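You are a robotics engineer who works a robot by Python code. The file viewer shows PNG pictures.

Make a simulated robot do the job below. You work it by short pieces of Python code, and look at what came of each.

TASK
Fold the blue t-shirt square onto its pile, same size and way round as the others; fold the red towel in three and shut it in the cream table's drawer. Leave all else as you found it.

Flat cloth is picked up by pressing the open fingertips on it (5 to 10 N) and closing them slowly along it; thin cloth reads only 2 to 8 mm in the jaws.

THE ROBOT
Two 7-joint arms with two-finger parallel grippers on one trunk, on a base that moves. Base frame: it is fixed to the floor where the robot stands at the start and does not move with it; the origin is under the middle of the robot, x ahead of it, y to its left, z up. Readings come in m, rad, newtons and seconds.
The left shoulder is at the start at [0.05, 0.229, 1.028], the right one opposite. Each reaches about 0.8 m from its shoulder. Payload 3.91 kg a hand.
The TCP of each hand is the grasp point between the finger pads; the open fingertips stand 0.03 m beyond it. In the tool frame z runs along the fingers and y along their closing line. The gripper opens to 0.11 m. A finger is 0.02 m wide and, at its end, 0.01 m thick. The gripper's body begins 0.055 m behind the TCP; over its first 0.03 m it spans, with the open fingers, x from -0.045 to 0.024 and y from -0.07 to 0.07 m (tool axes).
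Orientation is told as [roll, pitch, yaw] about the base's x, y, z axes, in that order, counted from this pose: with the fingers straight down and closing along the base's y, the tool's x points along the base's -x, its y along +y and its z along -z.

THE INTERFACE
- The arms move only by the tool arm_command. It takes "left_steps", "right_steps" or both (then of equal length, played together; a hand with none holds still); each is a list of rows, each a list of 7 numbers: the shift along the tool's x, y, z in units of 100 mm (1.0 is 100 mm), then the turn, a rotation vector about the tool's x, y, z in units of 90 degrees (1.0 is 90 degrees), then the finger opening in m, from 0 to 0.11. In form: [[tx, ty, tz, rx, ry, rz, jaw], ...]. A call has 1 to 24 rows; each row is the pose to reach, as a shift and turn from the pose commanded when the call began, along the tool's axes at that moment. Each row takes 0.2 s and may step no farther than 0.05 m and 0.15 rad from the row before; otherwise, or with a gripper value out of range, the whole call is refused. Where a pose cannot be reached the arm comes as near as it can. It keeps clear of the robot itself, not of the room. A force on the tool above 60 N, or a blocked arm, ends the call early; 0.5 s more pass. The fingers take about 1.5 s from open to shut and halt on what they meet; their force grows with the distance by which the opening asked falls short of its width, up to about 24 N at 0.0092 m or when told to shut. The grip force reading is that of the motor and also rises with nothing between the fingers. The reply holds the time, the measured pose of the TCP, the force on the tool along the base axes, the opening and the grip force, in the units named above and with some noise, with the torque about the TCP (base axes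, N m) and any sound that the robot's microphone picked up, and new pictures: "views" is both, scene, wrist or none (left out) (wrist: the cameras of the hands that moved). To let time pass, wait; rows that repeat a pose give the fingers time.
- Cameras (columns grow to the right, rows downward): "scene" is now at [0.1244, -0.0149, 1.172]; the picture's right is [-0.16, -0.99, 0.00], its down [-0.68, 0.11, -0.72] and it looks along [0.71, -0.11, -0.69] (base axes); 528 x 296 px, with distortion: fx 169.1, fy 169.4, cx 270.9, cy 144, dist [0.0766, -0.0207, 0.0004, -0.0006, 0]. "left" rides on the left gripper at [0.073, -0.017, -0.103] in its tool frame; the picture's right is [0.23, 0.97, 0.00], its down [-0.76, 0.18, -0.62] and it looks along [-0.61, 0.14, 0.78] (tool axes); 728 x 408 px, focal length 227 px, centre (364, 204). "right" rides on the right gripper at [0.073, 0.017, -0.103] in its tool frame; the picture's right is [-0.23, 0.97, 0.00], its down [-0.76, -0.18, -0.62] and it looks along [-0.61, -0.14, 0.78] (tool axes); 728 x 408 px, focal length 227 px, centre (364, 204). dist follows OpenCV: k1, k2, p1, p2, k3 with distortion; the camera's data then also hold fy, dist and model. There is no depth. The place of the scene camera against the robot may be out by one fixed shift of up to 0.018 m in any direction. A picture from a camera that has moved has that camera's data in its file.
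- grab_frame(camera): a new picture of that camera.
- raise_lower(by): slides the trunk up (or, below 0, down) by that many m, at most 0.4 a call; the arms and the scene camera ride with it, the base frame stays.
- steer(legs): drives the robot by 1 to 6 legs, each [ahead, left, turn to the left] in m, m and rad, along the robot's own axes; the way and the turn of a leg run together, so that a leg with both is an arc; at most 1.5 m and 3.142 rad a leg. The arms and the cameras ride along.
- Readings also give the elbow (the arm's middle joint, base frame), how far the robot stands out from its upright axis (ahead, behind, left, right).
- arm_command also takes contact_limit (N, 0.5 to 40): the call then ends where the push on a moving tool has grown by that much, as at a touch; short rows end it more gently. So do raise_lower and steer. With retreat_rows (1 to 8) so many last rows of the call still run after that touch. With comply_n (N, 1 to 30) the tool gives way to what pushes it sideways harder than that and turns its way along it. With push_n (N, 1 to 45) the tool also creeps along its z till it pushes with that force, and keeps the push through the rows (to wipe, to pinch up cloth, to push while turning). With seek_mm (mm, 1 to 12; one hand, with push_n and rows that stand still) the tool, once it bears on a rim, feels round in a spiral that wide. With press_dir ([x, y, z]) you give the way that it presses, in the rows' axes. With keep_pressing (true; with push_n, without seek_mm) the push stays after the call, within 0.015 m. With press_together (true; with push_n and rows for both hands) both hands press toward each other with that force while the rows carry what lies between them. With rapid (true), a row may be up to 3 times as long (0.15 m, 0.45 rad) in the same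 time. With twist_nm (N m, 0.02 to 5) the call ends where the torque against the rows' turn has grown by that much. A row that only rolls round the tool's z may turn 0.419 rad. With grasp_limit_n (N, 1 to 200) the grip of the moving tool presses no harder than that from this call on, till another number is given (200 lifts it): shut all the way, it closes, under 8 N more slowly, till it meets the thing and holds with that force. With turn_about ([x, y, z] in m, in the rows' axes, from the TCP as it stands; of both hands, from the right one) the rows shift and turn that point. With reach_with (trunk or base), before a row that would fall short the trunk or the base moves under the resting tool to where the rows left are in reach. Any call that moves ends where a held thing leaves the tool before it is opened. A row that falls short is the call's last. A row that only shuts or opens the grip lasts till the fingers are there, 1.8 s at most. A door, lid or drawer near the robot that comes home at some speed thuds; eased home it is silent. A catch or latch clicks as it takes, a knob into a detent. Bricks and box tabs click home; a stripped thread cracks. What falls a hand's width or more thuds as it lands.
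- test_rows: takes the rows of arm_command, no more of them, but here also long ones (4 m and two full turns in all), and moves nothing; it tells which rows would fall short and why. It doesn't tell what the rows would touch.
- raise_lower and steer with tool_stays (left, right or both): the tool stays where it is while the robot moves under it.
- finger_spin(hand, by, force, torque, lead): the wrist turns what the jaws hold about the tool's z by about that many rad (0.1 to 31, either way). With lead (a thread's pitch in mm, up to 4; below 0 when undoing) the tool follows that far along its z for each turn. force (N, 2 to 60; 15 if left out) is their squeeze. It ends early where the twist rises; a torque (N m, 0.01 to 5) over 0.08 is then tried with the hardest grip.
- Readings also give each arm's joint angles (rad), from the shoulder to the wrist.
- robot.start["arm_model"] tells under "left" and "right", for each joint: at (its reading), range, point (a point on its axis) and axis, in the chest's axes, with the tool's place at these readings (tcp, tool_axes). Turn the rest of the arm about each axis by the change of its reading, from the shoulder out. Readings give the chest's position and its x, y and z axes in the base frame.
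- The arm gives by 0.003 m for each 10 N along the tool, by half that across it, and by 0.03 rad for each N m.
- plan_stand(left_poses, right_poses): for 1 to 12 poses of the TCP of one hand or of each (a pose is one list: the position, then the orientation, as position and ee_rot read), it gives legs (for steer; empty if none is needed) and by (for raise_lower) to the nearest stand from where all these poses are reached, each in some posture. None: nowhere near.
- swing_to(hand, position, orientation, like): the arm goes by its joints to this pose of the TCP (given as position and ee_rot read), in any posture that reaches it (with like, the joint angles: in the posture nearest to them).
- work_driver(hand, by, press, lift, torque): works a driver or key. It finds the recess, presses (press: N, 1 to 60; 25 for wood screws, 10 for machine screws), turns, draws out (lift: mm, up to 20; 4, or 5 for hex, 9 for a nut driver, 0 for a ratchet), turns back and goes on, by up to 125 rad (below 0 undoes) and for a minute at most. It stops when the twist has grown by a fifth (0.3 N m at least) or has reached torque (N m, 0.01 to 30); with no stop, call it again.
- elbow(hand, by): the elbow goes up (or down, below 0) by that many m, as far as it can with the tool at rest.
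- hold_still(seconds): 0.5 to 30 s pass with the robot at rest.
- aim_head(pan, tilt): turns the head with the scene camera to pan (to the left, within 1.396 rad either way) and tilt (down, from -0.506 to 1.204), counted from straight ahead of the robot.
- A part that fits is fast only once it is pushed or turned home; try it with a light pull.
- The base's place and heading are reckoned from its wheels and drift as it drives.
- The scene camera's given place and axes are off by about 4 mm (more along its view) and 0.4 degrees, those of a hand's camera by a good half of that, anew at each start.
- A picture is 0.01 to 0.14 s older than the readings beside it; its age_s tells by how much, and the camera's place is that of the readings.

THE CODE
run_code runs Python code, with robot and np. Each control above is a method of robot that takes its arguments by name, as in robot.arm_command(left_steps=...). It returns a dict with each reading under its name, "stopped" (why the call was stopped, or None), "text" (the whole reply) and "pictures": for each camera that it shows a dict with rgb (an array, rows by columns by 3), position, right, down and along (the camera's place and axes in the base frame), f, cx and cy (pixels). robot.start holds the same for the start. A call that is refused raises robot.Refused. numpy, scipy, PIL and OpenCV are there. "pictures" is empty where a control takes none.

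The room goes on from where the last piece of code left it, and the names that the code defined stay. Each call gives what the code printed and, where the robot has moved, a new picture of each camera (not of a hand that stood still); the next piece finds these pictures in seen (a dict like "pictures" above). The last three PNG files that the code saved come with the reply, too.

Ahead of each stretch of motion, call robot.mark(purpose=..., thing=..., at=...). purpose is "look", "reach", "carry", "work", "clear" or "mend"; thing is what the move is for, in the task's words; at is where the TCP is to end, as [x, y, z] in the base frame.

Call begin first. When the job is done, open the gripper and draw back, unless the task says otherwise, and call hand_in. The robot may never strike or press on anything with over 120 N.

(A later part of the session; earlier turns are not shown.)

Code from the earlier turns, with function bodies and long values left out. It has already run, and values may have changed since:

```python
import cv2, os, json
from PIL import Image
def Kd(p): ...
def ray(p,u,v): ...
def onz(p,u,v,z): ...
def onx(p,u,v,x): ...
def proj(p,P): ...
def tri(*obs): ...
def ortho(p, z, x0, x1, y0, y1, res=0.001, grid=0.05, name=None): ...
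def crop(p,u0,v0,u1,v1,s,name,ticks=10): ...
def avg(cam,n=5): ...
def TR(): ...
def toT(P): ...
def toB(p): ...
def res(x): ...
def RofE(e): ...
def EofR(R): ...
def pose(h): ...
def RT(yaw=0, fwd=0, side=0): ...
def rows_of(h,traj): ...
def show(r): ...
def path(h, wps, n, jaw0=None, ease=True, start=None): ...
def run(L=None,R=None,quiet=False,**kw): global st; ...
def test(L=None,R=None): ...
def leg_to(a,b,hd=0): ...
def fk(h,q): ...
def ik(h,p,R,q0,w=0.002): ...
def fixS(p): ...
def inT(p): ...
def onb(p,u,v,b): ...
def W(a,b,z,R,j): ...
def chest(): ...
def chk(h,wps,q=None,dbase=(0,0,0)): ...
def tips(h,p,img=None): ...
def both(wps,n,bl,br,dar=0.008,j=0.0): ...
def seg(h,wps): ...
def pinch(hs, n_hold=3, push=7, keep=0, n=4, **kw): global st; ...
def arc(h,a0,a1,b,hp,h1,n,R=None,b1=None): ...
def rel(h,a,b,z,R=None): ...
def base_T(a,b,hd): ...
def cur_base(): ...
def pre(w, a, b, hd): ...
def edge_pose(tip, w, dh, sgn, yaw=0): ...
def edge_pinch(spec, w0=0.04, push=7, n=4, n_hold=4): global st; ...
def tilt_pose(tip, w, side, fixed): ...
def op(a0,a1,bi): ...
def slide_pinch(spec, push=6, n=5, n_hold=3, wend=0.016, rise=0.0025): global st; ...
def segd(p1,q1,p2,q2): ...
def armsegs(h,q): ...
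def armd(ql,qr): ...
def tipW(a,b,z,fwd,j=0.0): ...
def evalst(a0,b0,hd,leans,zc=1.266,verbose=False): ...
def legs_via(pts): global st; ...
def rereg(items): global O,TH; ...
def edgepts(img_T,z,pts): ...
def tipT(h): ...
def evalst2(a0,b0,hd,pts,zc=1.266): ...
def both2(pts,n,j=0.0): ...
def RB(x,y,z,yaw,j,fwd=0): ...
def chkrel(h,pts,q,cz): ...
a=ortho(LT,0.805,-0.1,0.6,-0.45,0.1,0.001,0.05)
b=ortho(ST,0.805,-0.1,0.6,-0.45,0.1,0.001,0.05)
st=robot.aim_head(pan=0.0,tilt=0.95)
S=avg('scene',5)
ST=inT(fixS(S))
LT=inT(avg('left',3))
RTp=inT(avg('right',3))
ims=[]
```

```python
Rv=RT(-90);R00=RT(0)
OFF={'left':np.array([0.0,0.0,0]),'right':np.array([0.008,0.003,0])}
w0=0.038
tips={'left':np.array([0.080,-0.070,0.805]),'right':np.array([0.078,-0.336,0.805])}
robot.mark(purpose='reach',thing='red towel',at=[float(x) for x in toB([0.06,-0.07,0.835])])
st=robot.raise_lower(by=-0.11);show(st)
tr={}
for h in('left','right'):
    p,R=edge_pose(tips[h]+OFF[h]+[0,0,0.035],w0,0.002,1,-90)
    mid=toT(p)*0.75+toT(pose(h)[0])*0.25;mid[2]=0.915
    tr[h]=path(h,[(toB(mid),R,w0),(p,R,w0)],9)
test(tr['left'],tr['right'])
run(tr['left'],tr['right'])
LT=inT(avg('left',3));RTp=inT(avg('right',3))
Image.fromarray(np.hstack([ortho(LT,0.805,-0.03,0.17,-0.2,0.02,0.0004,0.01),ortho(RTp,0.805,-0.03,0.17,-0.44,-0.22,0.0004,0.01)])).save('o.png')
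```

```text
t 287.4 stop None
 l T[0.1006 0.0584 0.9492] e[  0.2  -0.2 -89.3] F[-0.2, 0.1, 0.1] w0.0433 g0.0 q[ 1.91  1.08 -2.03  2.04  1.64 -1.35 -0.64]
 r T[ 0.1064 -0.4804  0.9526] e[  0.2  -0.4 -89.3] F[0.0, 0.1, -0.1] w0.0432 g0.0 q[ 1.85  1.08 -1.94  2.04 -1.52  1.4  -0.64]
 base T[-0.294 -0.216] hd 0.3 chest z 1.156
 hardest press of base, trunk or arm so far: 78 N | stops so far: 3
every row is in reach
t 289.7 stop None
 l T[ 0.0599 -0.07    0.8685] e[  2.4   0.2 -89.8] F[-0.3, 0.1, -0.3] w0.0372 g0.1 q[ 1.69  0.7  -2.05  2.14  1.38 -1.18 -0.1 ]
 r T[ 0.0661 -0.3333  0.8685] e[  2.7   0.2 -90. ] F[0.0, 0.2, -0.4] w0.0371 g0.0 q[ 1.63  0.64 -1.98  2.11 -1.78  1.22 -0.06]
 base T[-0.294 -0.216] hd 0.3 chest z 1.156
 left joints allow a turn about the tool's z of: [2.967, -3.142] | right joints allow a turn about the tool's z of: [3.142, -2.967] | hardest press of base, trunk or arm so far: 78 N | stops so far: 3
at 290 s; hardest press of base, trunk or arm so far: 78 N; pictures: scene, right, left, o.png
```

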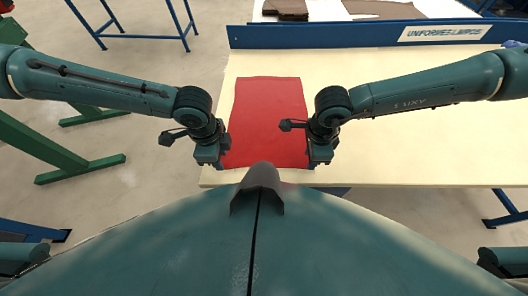

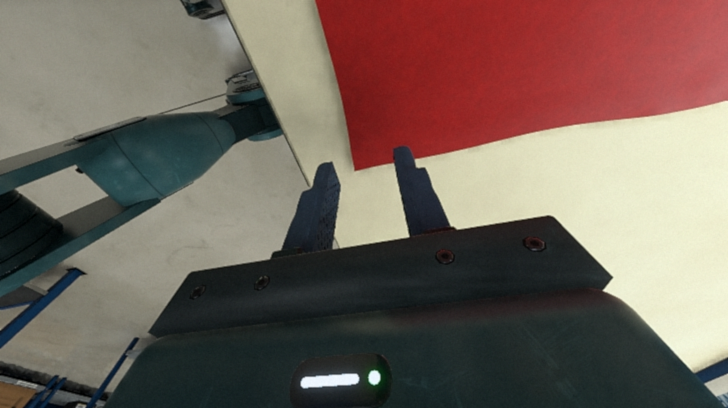

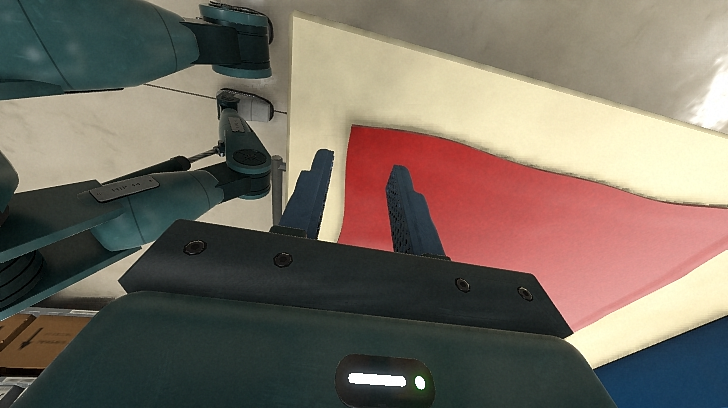

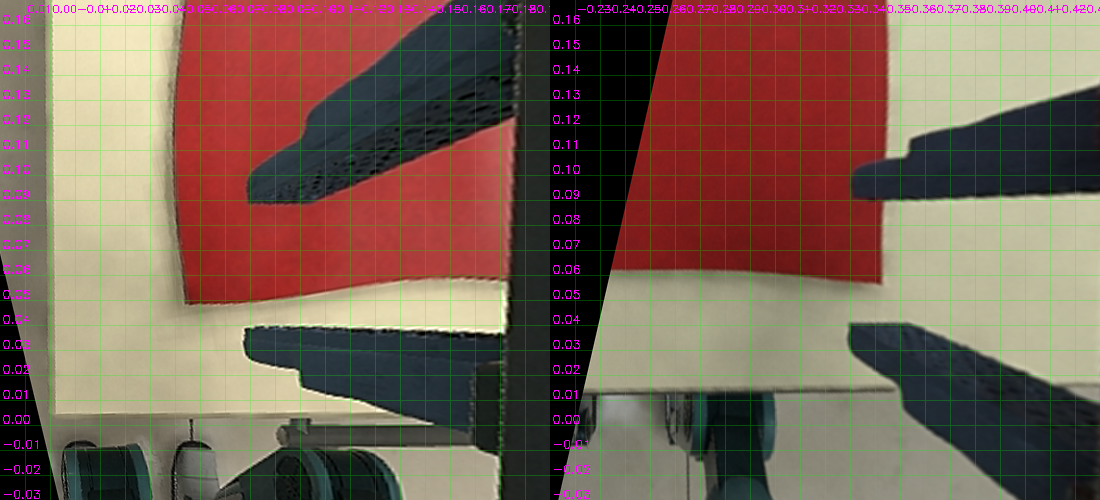

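```python
OFF['right']=np.array([0.010,0.0,0])
tr={}
for h in('left','right'):
    p,R=edge_pose(tips[h]+OFF[h]+[0,0,0.005],w0,0.002,1,-90)
    tr[h]=path(h,[(p,R,w0)],3)
run(tr['left'],tr['right'],quiet=True)
robot.mark(purpose='work',thing='red towel',at=[float(x) for x in toB([0.075,-0.07,0.833])])
edge_pinch({'left':(0.002,1,-90),'right':(0.002,1,-90)},w0=w0,push=7,n=4,n_hold=4)
LT=inT(avg('left',2));RTp=inT(avg('right',2))
Image.fromarray(np.hstack([cv2.resize(np.ascontiguousarray(P['rgb'][80:280,260:480]),None,fx=3,fy=3,interpolation=cv2.INTER_CUBIC) for P in(LT,RTp)])).save('o.png')
```

```text
t 293.2 stop None
 l T[ 0.0705 -0.0708  0.8332] e[  6.9  -0.4 -90.5] F[-2.1, -0.1, 7.2] w0.0070 g3.1 q[ 1.6   0.68 -2.09  2.1   1.19 -1.12 -0.05]
 r T[ 0.0794 -0.3355  0.8329] e[  6.4  -0.1 -89.9] F[-1.3, 1.0, 7.1] w0.0063 g2.7 q[ 1.55  0.62 -2.02  2.05 -1.93  1.17 -0.03]
 base T[-0.294 -0.216] hd 0.3 chest z 1.156
 left joints allow a turn about the tool's z of: [3.142, -3.665] | right joints allow a turn about the tool's z of: [3.665, -3.142] | hardest press of base, trunk or arm so far: 78 N | stops so far: 3
at 293 s; hardest press of base, trunk or arm so far: 78 N; pictures: scene, right, left, o.png
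```

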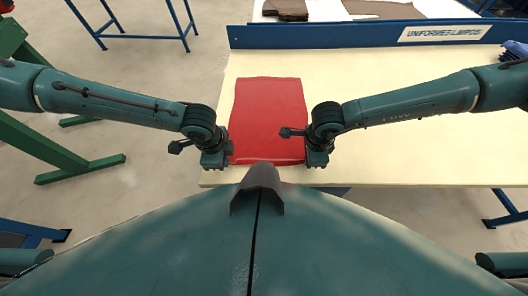

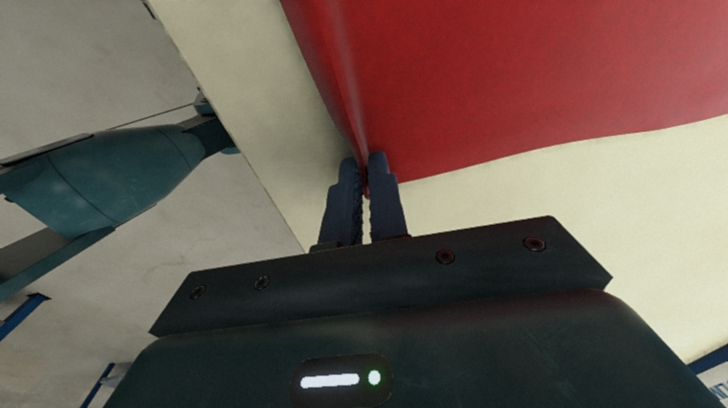

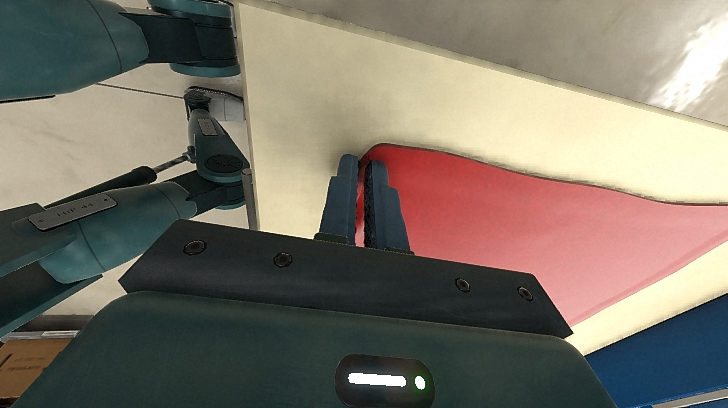

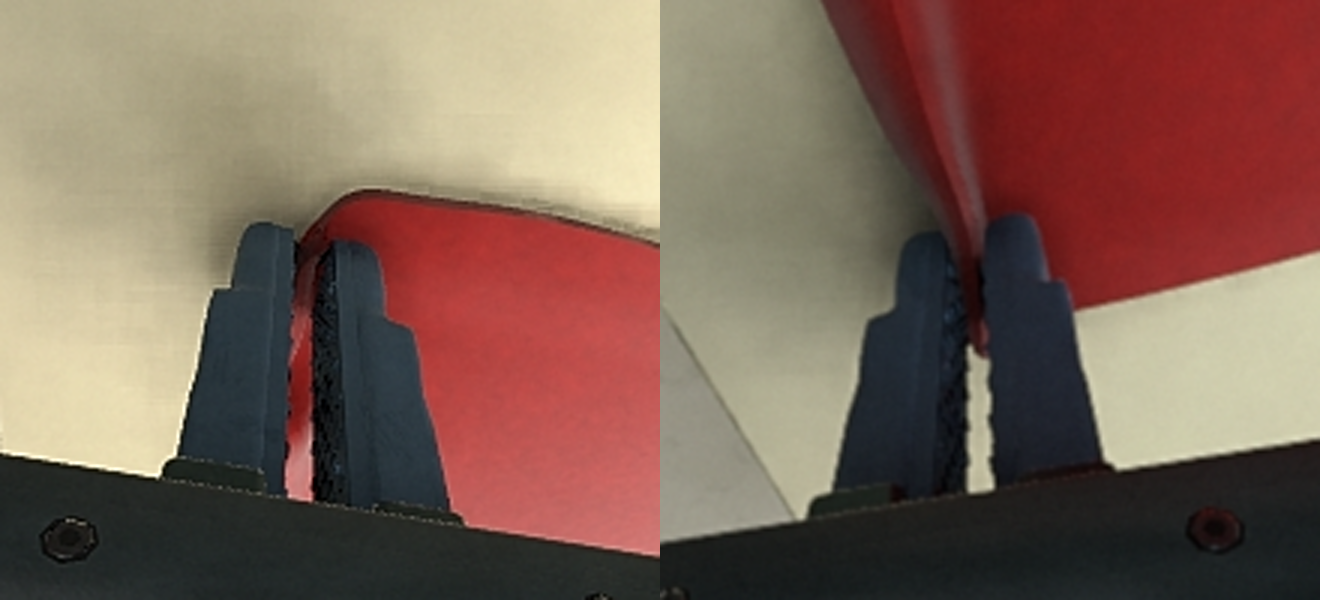

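```python
g=robot.grab_frame(camera='left');print(g['left_gripper_width'],g['left_grip_force'],g['right_gripper_width'],g['right_grip_force'])
bL,bR=-0.070,-0.336
tr={}
for h,b in(('left',bL),('right',bR)):
    o=OFF[h]
    tr[h]=path(h,[W(0.066+o[0],b,0.87,RT(-90,4),0),W(0.04+o[0],b,0.945,Rv,0),W(0.015+o[0],b,1.008,Rv,0)],12)
test(tr['left'],tr['right'])
robot.mark(purpose='work',thing='red towel',at=[float(x) for x in tr['left'][-1][0]])
run(tr['left'],tr['right'])
S=avg('scene',4);ST=inT(fixS(S));LT=inT(avg('left',2));RTp=inT(avg('right',2))
Image.fromarray(np.hstack([ortho(p,0.805,-0.05,0.55,-0.45,0.05,0.001,0.05) for p in(LT,ST,RTp)])).save('o.png')
```

```text
Traceback (most recent call last):
  File "code90", line 2, in <module>
    g=robot.grab_frame(camera='left');print(g['left_gripper_width'],g['left_grip_force'],g['right_gripper_width'],g['right_grip_force'])
                                            ~^^^^^^^^^^^^^^^^^^^^^^
KeyError: 'left_gripper_width'
at 293 s; hardest press of base, trunk or arm so far: 78 N; pictures: none, as the robot has not moved
```

```python
bL,bR=-0.070,-0.336
tr={}
for h,b in(('left',bL),('right',bR)):
    o=OFF[h]
    tr[h]=path(h,[W(0.066+o[0],b,0.87,RT(-90,4),0),W(0.04+o[0],b,0.945,Rv,0),W(0.015+o[0],b,1.008,Rv,0)],12)
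test(tr['left'],tr['right'])
robot.mark(purpose='work',thing='red towel',at=[float(x) for x in tr['left'][-1][0]])
run(tr['left'],tr['right'])
S=avg('scene',4);ST=inT(fixS(S));LT=inT(avg('left',2));RTp=inT(avg('right',2))
Image.fromarray(np.hstack([ortho(p,0.805,-0.05,0.55,-0.45,0.05,0.001,0.05) for p in(LT,ST,RTp)])).save('o.png')
```

```text
every row is in reach
t 296.0 stop None
 l T[ 0.0169 -0.0699  1.0054] e[ -0.    0.1 -89.9] F[-0.3, 0.2, -0.6] w0.0036 g24.1 q[ 1.96  0.79 -1.83  2.32  1.79 -1.41 -0.11]
 r T[ 0.0256 -0.3361  1.0059] e[ -0.1   0.  -90. ] F[0.3, 0.2, -0.5] w0.0063 g2.3 q[ 1.89  0.72 -1.76  2.26 -1.37  1.44 -0.05]
 base T[-0.294 -0.216] hd 0.3 chest z 1.157
 left joints allow a turn about the tool's z of: [2.793, -3.142] | right joints allow a turn about the tool's z of: [3.491, -2.967] | hardest press of base, trunk or arm so far: 78 N | stops so far: 3
at 297 s; hardest press of base, trunk or arm so far: 78 N; pictures: scene, right, left, o.png
```

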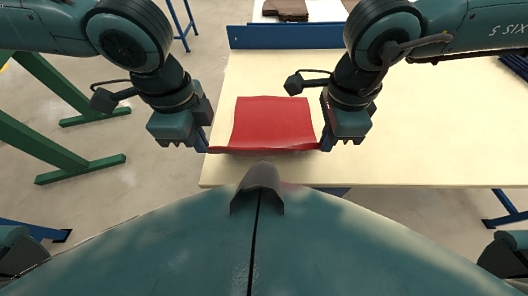

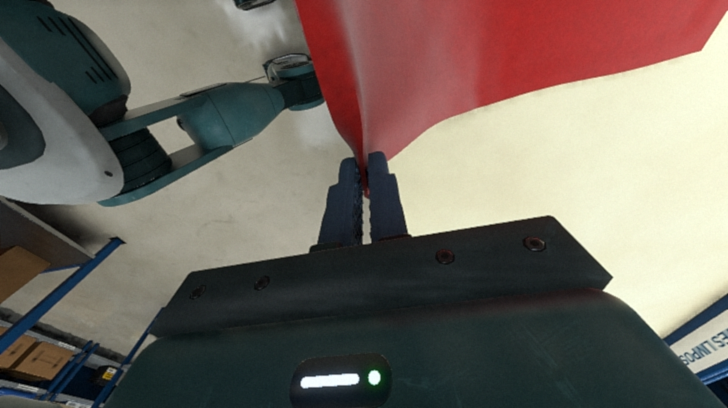

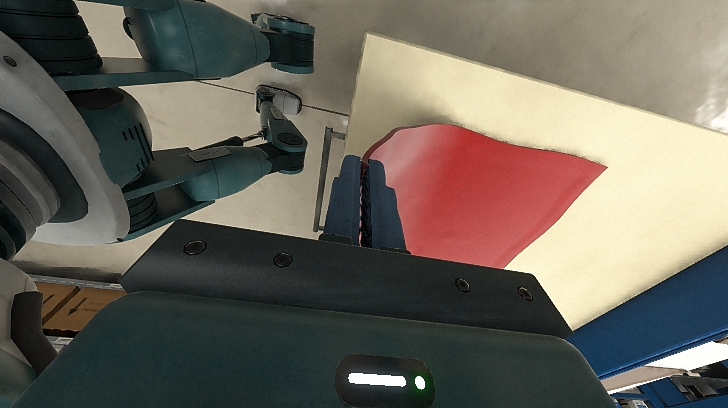

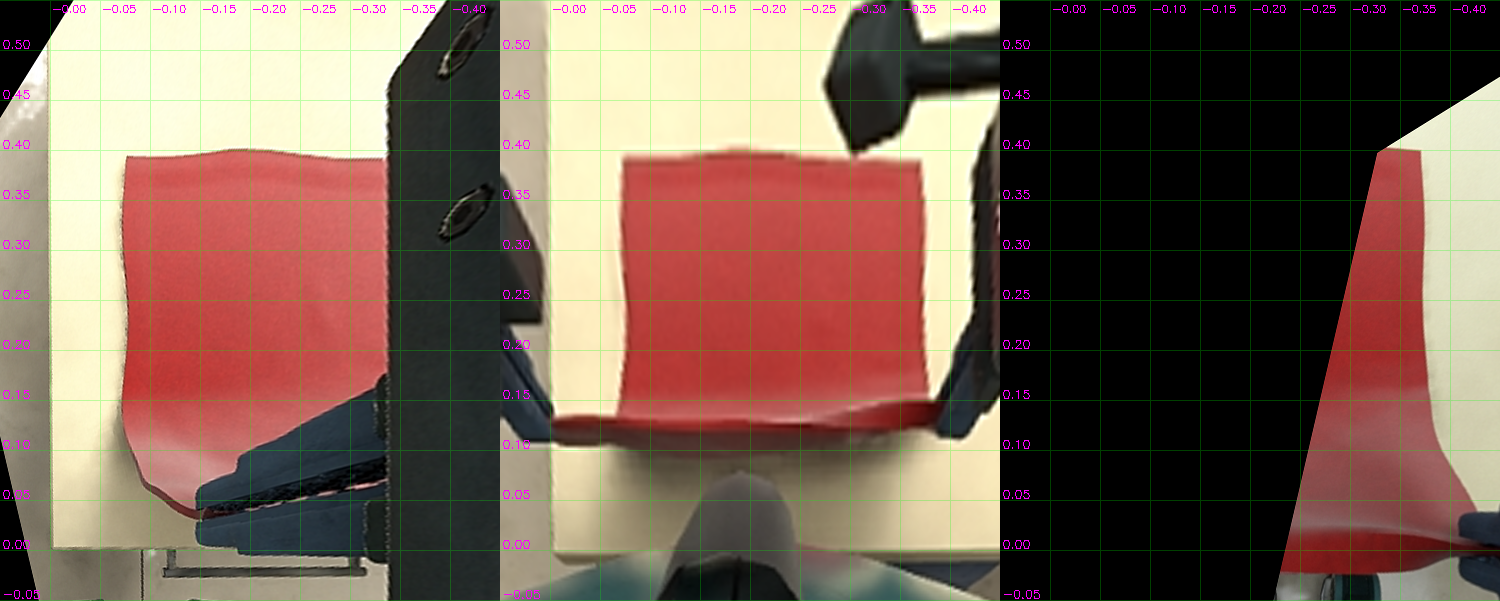

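```python
tr={}
for h,b in(('left',bL),('right',bR)):
    o=OFF[h]
    tr[h]=path(h,[W(0.015+o[0],b-0.006,1.040,Rv,0)],3)
run(tr['left'],tr['right'])
S=avg('scene',4);ST=inT(fixS(S));LT=inT(avg('left',2));RTp=inT(avg('right',2))
Image.fromarray(np.hstack([ortho(p,0.805,-0.05,0.55,-0.45,0.05,0.001,0.05) for p in(LT,ST,RTp)])).save('o.png')
crop(S,170,70,370,200,6,'s.png');
```

```text
t 297.6 stop None
 l T[ 0.0154 -0.0764  1.0408] e[ -0.4   0.1 -89.9] F[-0.5, 0.1, -0.6] w0.0036 g23.8 q[ 2.02  0.78 -1.76  2.28  1.9  -1.47 -0.12]
 r T[ 0.0252 -0.3415  1.04  ] e[ -0.2   0.  -90. ] F[-0.1, 0.1, -0.6] w0.0063 g3.4 q[ 1.95  0.75 -1.69  2.25 -1.27  1.51 -0.09]
 base T[-0.294 -0.216] hd 0.3 chest z 1.157
 left joints allow a turn about the tool's z of: [2.967, -3.491] | right joints allow a turn about the tool's z of: [3.491, -2.967] | hardest press of base, trunk or arm so far: 78 N | stops so far: 3
at 298 s; hardest press of base, trunk or arm so far: 78 N; pictures: scene, right, left, o.png, s.png
```

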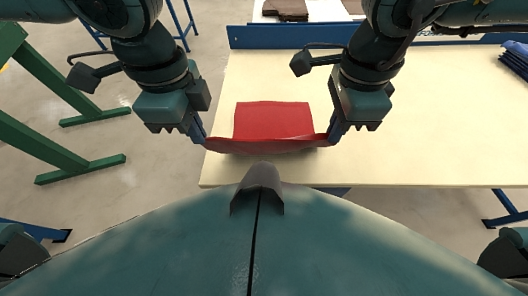

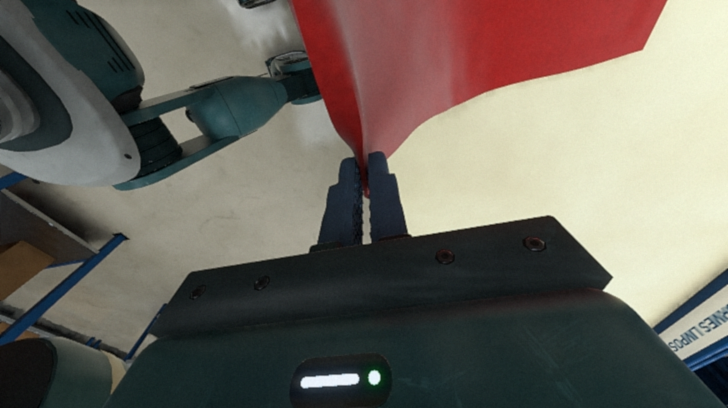

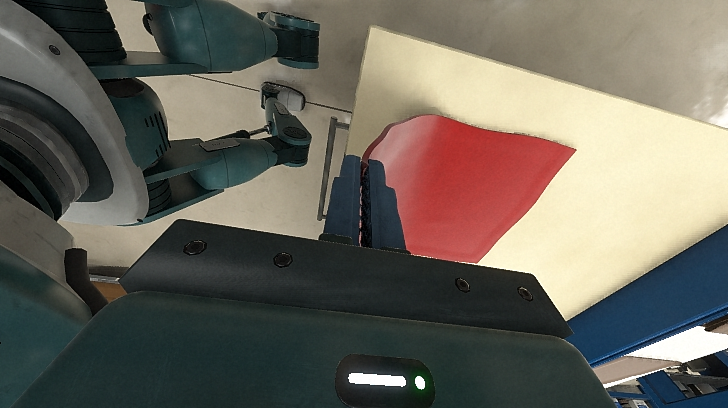

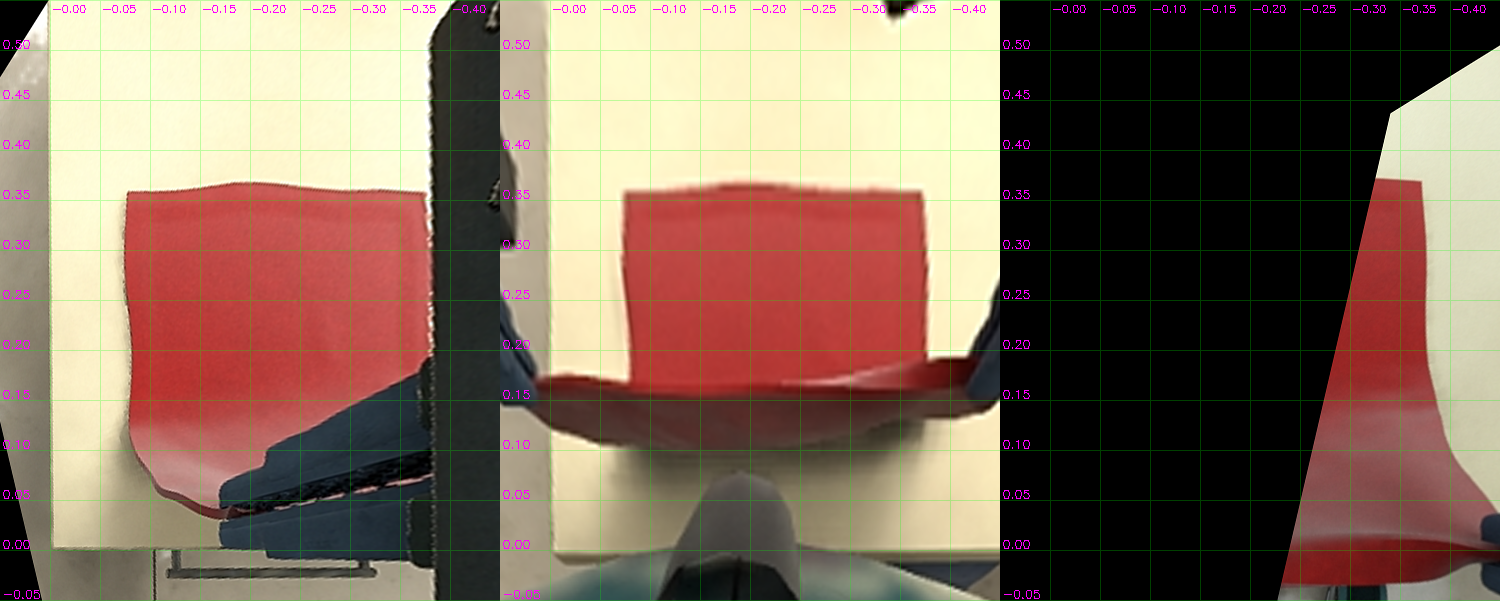

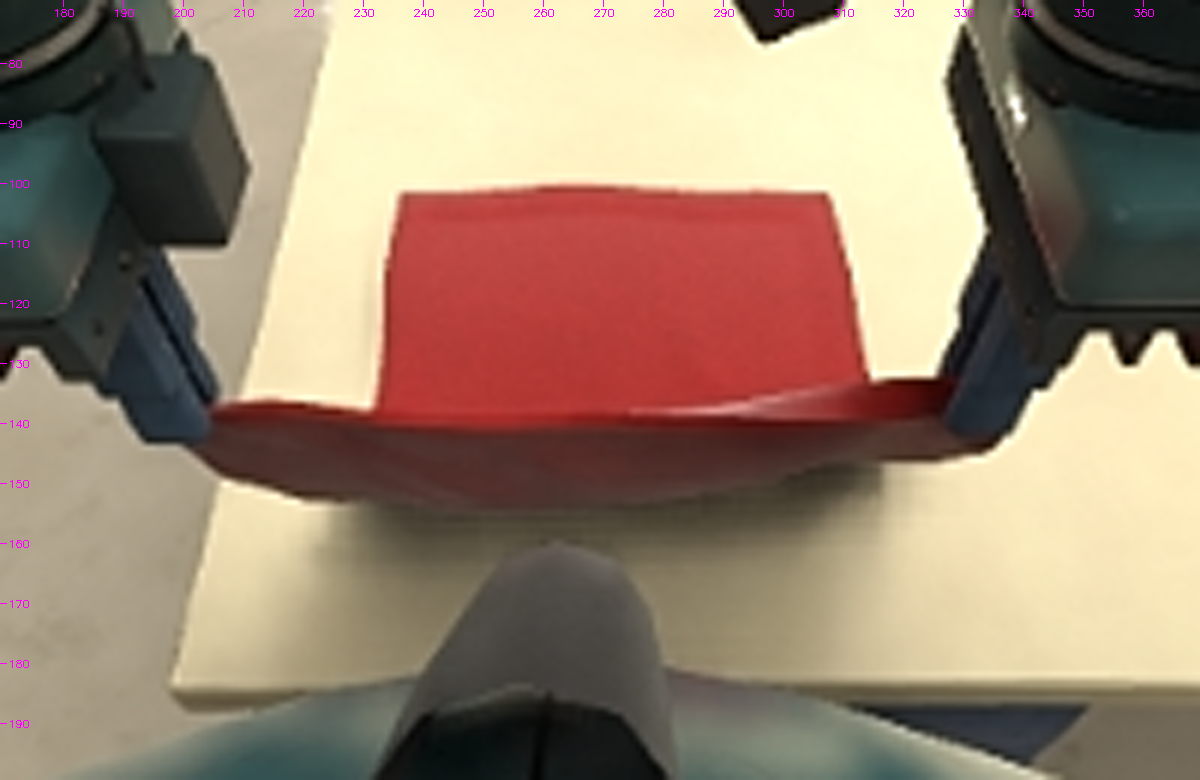

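```python
def TW(h,a,b,ht,fwd=0,j=0.0,yaw=-90,z0=0.803):
    # pose from the fingertips' place (table frame) and lean
    R=RT(yaw,fwd);return (toB(np.array([a,b,z0+ht])+OFF[h])-0.03*R[:,2],R,j)
tr={}
for h,b in(('left',-0.091),('right',-0.357)):
    tr[h]=path(h,[TW(h,0.020,b+0.005,0.15),TW(h,0.038,b,0.118,-2),TW(h,0.085,b,0.098,-8),TW(h,0.127,b,0.058,-15),TW(h,0.150,b,0.020,-20)],20)
test(tr['left'],tr['right'])
robot.mark(purpose='work',thing='red towel',at=[float(x) for x in tr['left'][-1][0]])
run(tr['left'],tr['right'])
S=avg('scene',4);ST=inT(fixS(S));LT=inT(avg('left',2));RTp=inT(avg('right',2))
Image.fromarray(np.hstack([ortho(p,0.808,-0.05,0.45,-0.45,0.0,0.0009,0.05) for p in(LT,ST,RTp)])).save('o.png')
crop(S,170,70,370,200,6,'s.png');
```

```text
every row is in reach
t 303.0 stop None
 l T[ 0.1606 -0.0906  0.8516] e[-20.    0.1 -89.9] F[0.1, 0.8, 0.3] w0.0036 g24.3 q[ 1.52  0.41 -1.91  1.35  1.89 -1.43 -0.71]
 r T[ 0.171  -0.358   0.8515] e[-19.8  -0.2 -90.2] F[-0.3, -0.1, -0.4] w0.0061 g2.6 q[ 1.5   0.46 -1.87  1.33 -1.29  1.46 -0.74]
 base T[-0.294 -0.216] hd 0.3 chest z 1.156
 left joints allow a turn about the tool's z of: [2.269, -3.84] | right joints allow a turn about the tool's z of: [4.014, -2.269] | hardest press of base, trunk or arm so far: 78 N | stops so far: 3
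at 303 s; hardest press of base, trunk or arm so far: 78 N; pictures: scene, right, left, o.png, s.png
```

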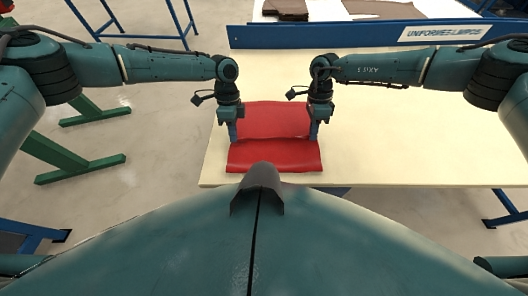

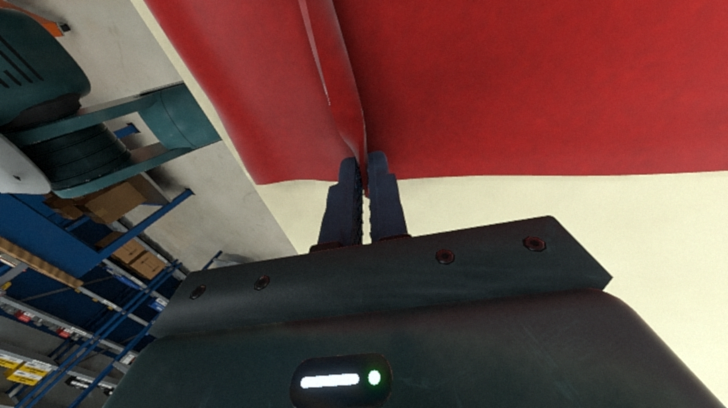

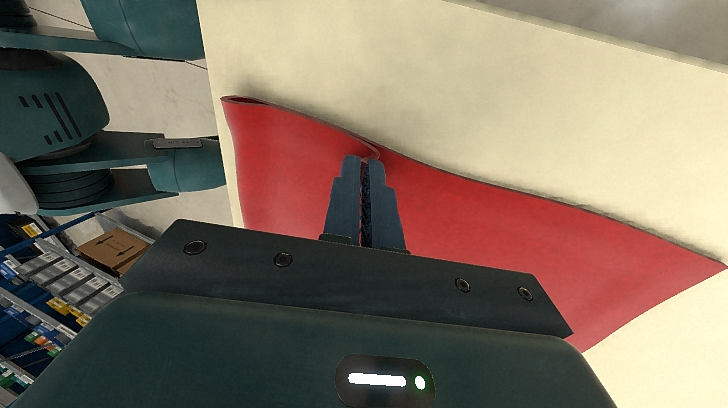

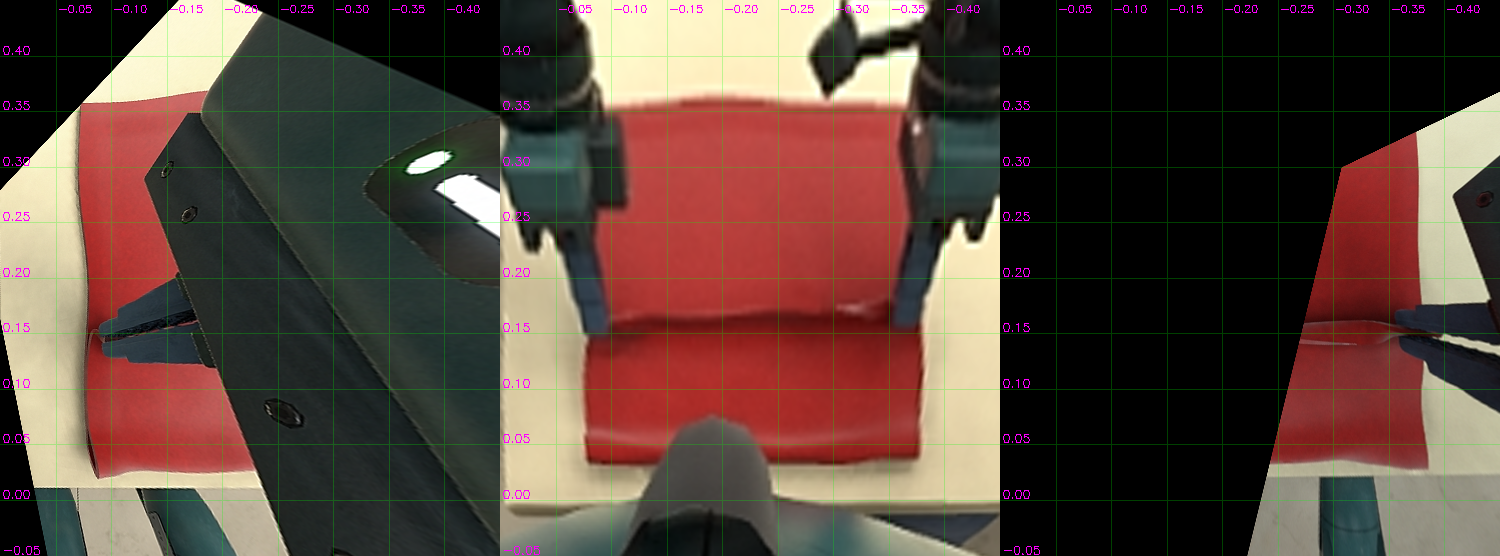

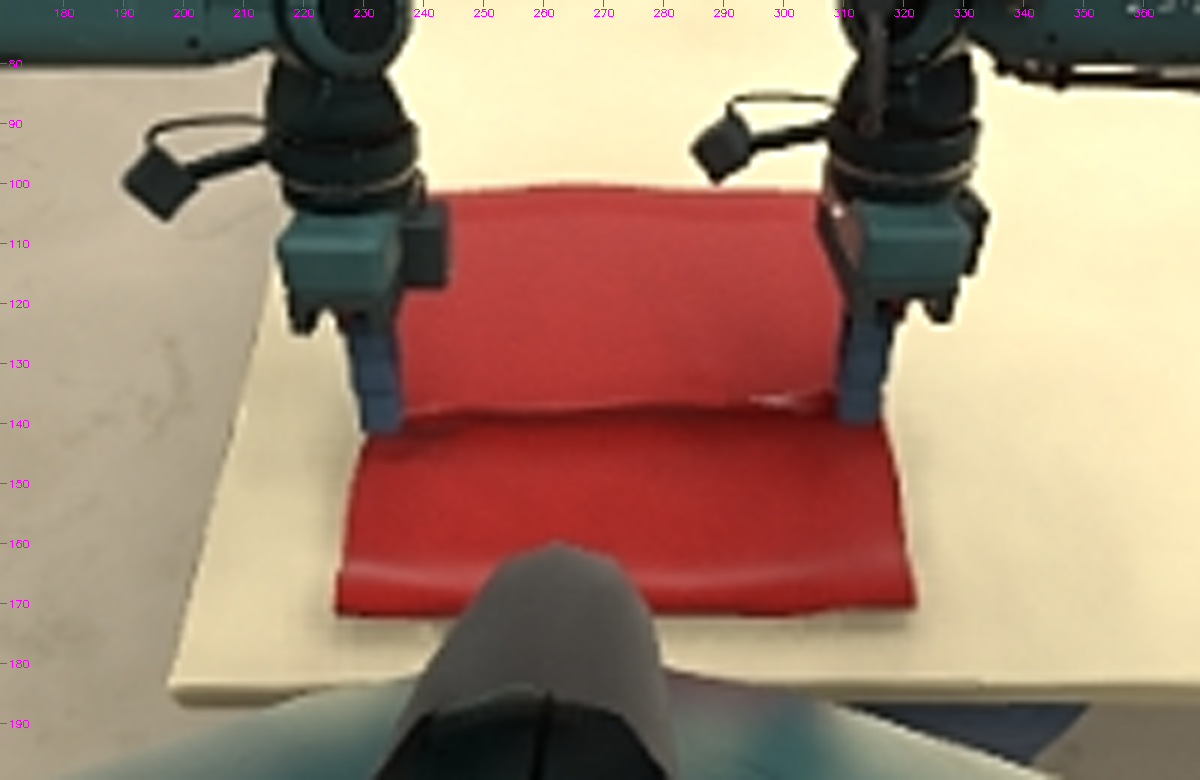

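```python
tr={}
for h,b in(('left',-0.091),('right',-0.357)):
    tr[h]=[TW(h,0.154,b,0.017,-24,0.0),TW(h,0.159,b,0.017,-26,0.016),TW(h,0.165,b,0.019,-26,0.026),TW(h,0.171,b,0.019,-24,0.030),TW(h,0.180,b,0.019,-21,0.032),TW(h,0.192,b,0.021,-18,0.034),TW(h,0.208,b,0.030,-14,0.036),TW(h,0.228,b,0.046,-10,0.038),TW(h,0.252,b,0.060,-6,0.038),TW(h,0.272,b,0.066,-3,0.038)]
test(tr['left'],tr['right'])
robot.mark(purpose='clear',thing='red towel',at=[float(x) for x in tr['left'][-1][0]])
run(tr['left'],tr['right'])
S=avg('scene',4);ST=inT(fixS(S));LT=inT(avg('left',2));RTp=inT(avg('right',2))
Image.fromarray(np.hstack([ortho(p,0.808,-0.05,0.45,-0.45,0.0,0.0009,0.05) for p in(LT,ST,RTp)])).save('o.png')
crop(S,170,70,370,200,6,'s.png');
```

```text
every row is in reach
t 305.9 stop None
 l T[ 0.2738 -0.091   0.899 ] e[ -2.9   0.  -89.8] F[-0.3, 0.4, 0.1] w0.0382 g0.0 q[ 1.61  0.3  -1.89  1.06  1.79 -1.36 -0.85]
 r T[ 0.2836 -0.3576  0.899 ] e[ -3.2   0.1 -90.2] F[0.1, -0.3, -0.5] w0.0377 g0.0 q[ 1.57  0.34 -1.83  1.03 -1.4   1.4  -0.89]
 base T[-0.294 -0.216] hd 0.3 chest z 1.156
 left joints allow a turn about the tool's z of: [2.094, -4.014] | right joints allow a turn about the tool's z of: [4.014, -2.094] | hardest press of base, trunk or arm so far: 78 N | stops so far: 3
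at 306 s; hardest press of base, trunk or arm so far: 78 N; pictures: scene, right, left, o.png, s.png
```

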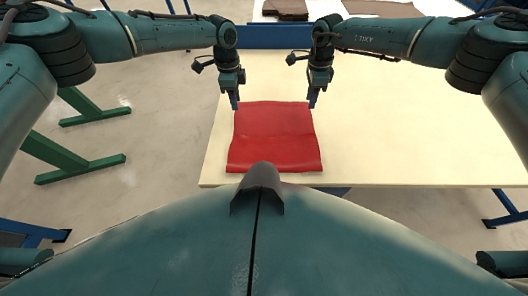

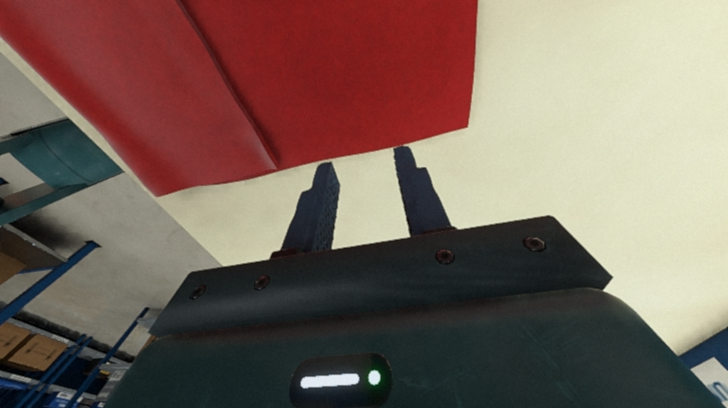

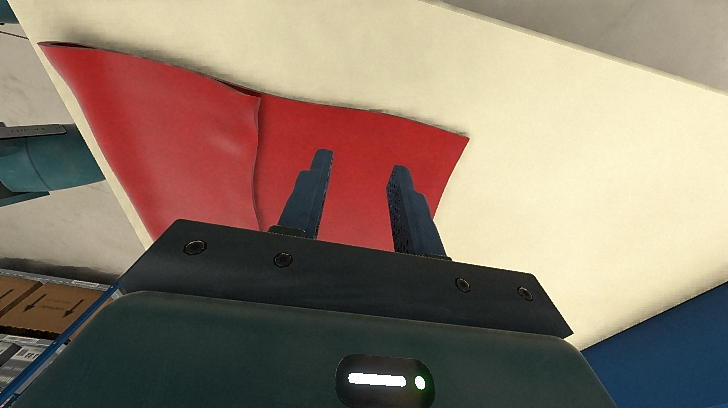

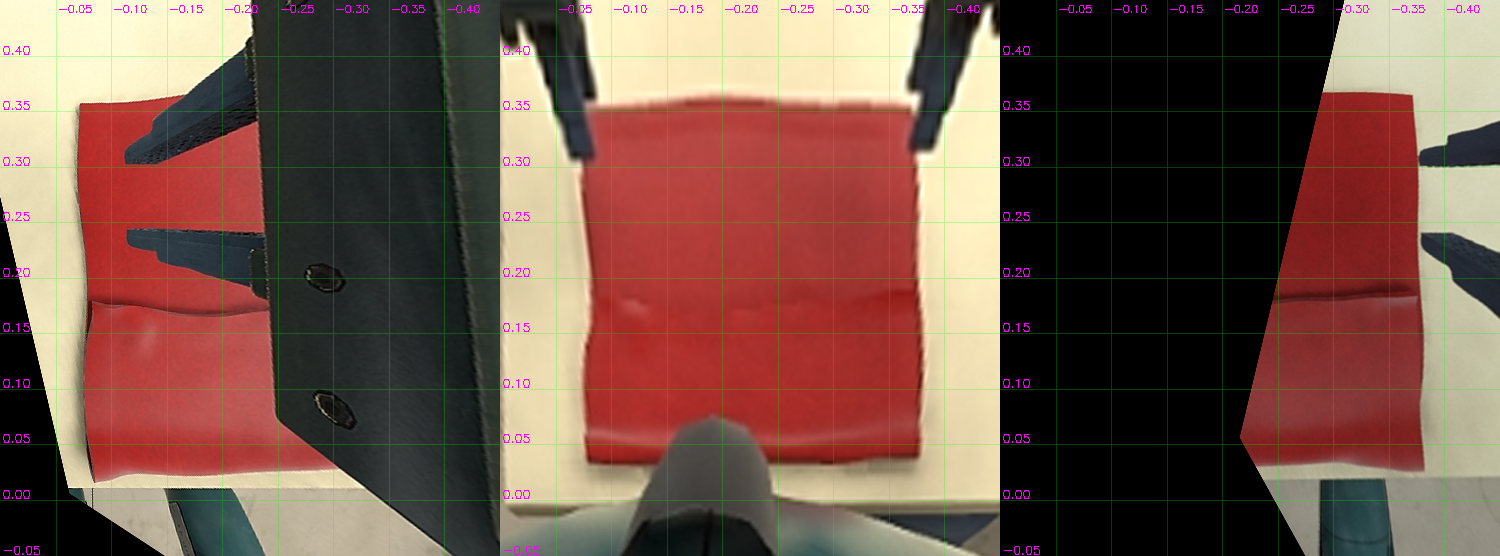

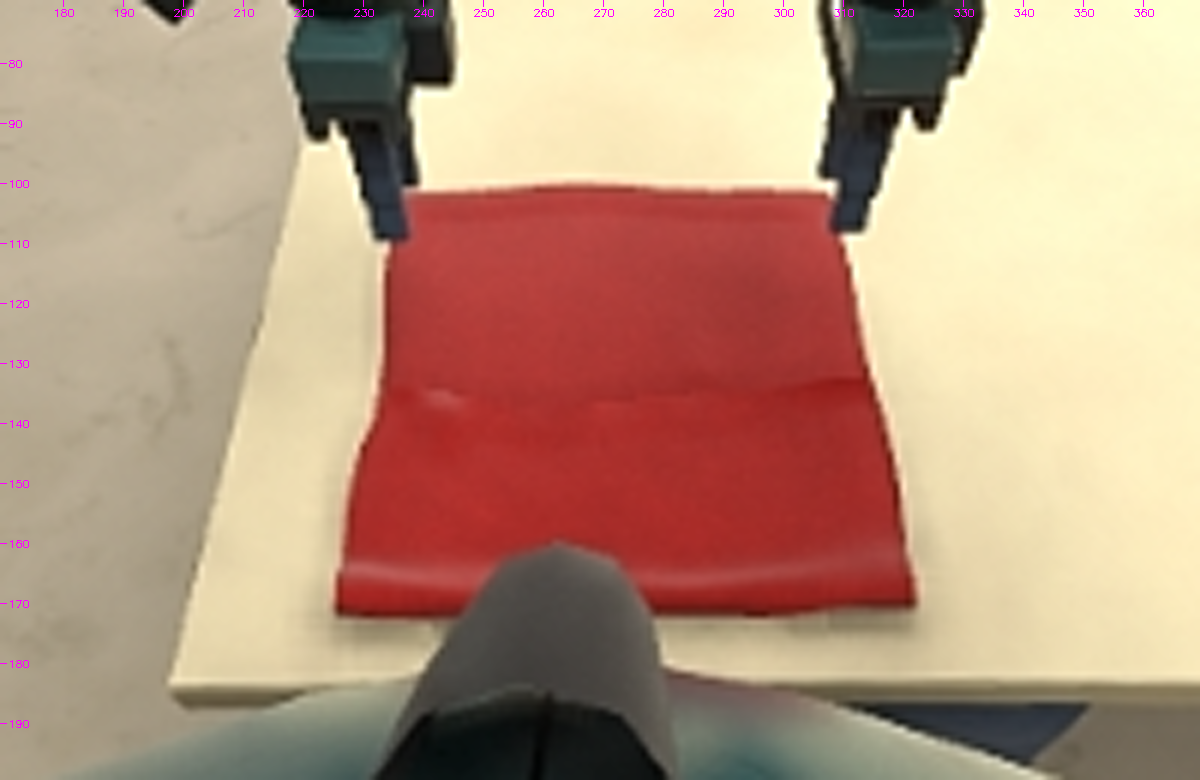

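```python
robot.mark(purpose='reach',thing='red towel',at=[float(x) for x in toB([0.345,-0.09,0.835])])
st=robot.steer(legs=[[0.04,0,0]]);show(st)
S=avg('scene',4);ST=inT(fixS(S));LT=inT(avg('left',2));RTp=inT(avg('right',2))
Image.fromarray(np.hstack([ortho(LT,0.805,0.22,0.42,-0.2,0.02,0.0004,0.01),ortho(RTp,0.805,0.22,0.42,-0.45,-0.23,0.0004,0.01)])).save('o.png')
Image.fromarray(ortho(ST,0.805,-0.05,0.45,-0.5,0.05,0.0009,0.05)).save('s.png')
```

```text
t 307.1 stop None
 l T[ 0.3128 -0.091   0.898 ] e[ -3.    0.  -89.9] F[-0.2, 0.5, -0.5] w0.0382 g0.1 q[ 1.61  0.3  -1.89  1.06  1.79 -1.36 -0.85]
 r T[ 0.3229 -0.3575  0.8987] e[ -3.3   0.1 -90.2] F[0.3, 0.0, 0.1] w0.0377 g0.0 q[ 1.57  0.34 -1.83  1.03 -1.4   1.4  -0.89]
 base T[-0.257 -0.22 ] hd 0.2 chest z 1.156
 hardest press of base, trunk or arm so far: 78 N | stops so far: 3
at 307 s; hardest press of base, trunk or arm so far: 78 N; pictures: scene, right, left, o.png, s.png
```

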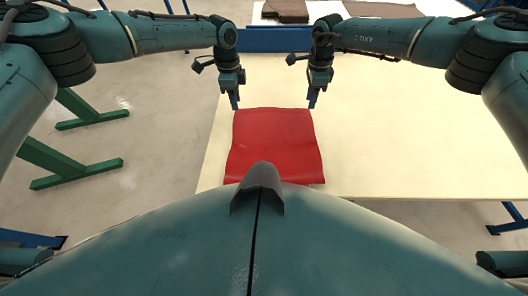

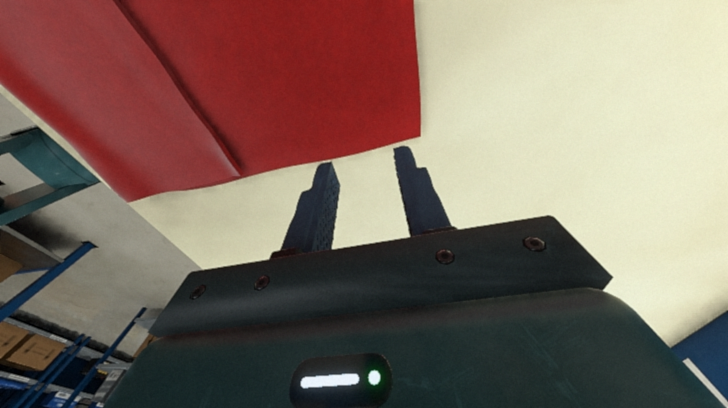

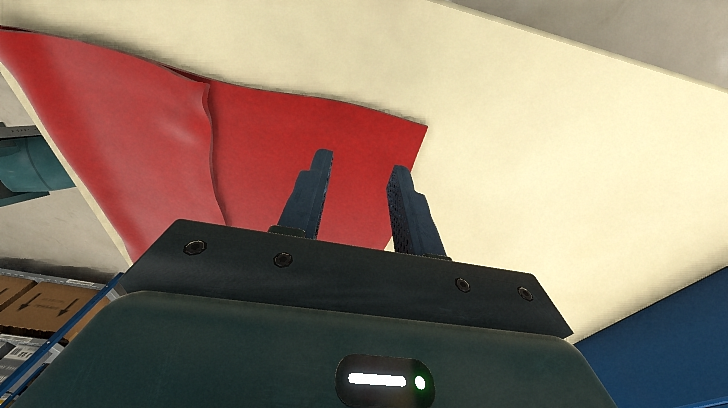

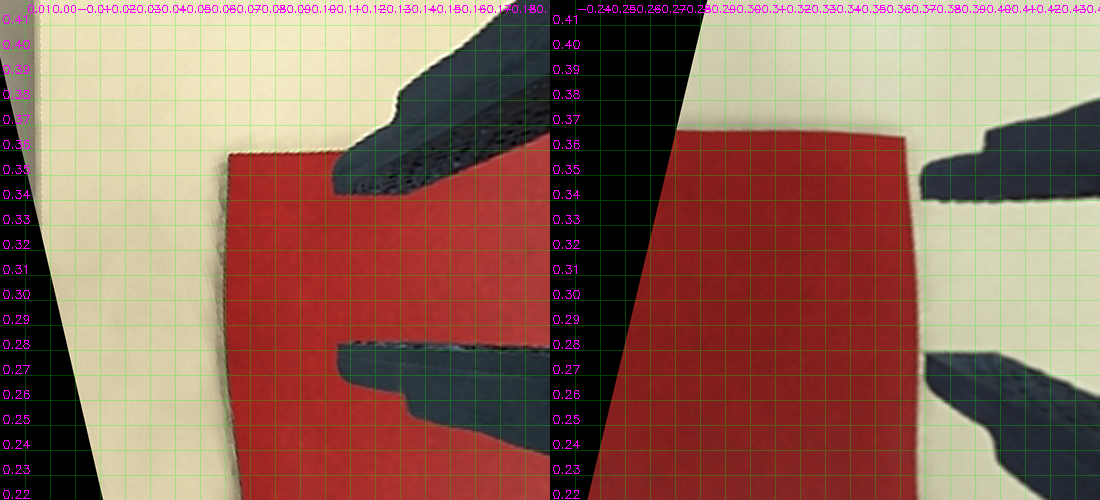

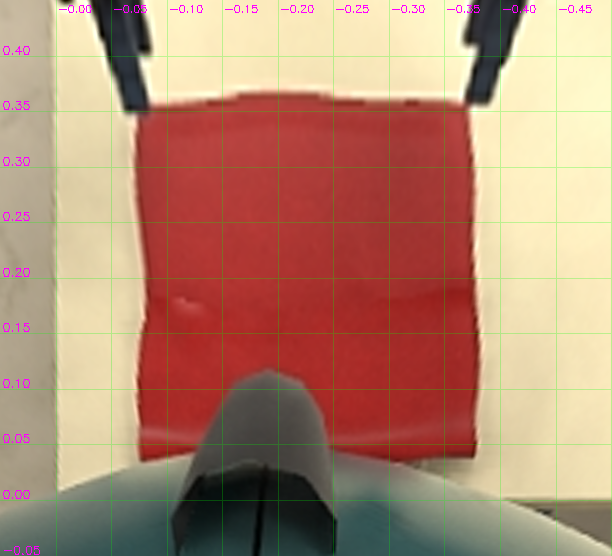

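```python
tips={'left':np.array([0.328,-0.089,0.805]),'right':np.array([0.324,-0.356,0.805])}
tr={}
for h in('left','right'):
    p1,R=edge_pose(tips[h]+OFF[h]+[-0.004,0,0.03],w0,0.002,-1,-90)
    p,R=edge_pose(tips[h]+OFF[h]+[0,0,0.005],w0,0.002,-1,-90)
    tr[h]=path(h,[(p1,R,w0),(p,R,w0)],5)
test(tr['left'],tr['right'])
run(tr['left'],tr['right'])
robot.mark(purpose='work',thing='red towel',at=[float(x) for x in toB([0.335,-0.089,0.833])])
edge_pinch({'left':(0.002,-1,-90),'right':(0.002,-1,-90)},w0=w0,push=7,n=4,n_hold=4)
LT=inT(avg('left',2));RTp=inT(avg('right',2))
Image.fromarray(np.hstack([cv2.resize(np.ascontiguousarray(P['rgb'][80:280,260:480]),None,fx=3,fy=3,interpolation=cv2.INTER_CUBIC) for P in(LT,RTp)])).save('o.png')
```

```text
every row is in reach
t 308.5 stop None
 l T[ 0.3485 -0.0888  0.8397] e[ -2.7   0.  -89.9] F[-0.5, 0.0, -0.2] w0.0382 g0.1 q[ 1.44  0.13 -1.86  0.66  1.76 -1.32 -1.06]
 r T[ 0.3545 -0.356   0.8391] e[ -3.    0.1 -90.3] F[0.1, 0.2, 0.0] w0.0377 g0.1 q[ 1.43  0.17 -1.82  0.65 -1.41  1.34 -1.09]
 base T[-0.257 -0.22 ] hd 0.2 chest z 1.156
 left joints allow a turn about the tool's z of: [1.92, -4.014] | right joints allow a turn about the tool's z of: [4.014, -1.92] | hardest press of base, trunk or arm so far: 78 N | stops so far: 3
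t 310.9 stop None
 l T[ 0.3362 -0.0896  0.8325] e[ -5.9  -0.2 -89.7] F[1.1, -0.1, 6.1] w0.0073 g3.2 q[ 1.42  0.12 -1.85  0.65  1.78 -1.36 -1.07]
 r T[ 0.3425 -0.3559  0.8324] e[ -6.2   0.1 -90. ] F[1.1, 0.0, 6.4] w0.0061 g4.0 q[ 1.41  0.16 -1.82  0.63 -1.39  1.38 -1.1 ]
 base T[-0.257 -0.22 ] hd 0.2 chest z 1.156
 left joints allow a turn about the tool's z of: [1.92, -4.014] | right joints allow a turn about the tool's z of: [4.014, -1.92] | hardest press of base, trunk or arm so far: 78 N | stops so far: 3
at 311 s; hardest press of base, trunk or arm so far: 78 N; pictures: scene, right, left, o.png
```

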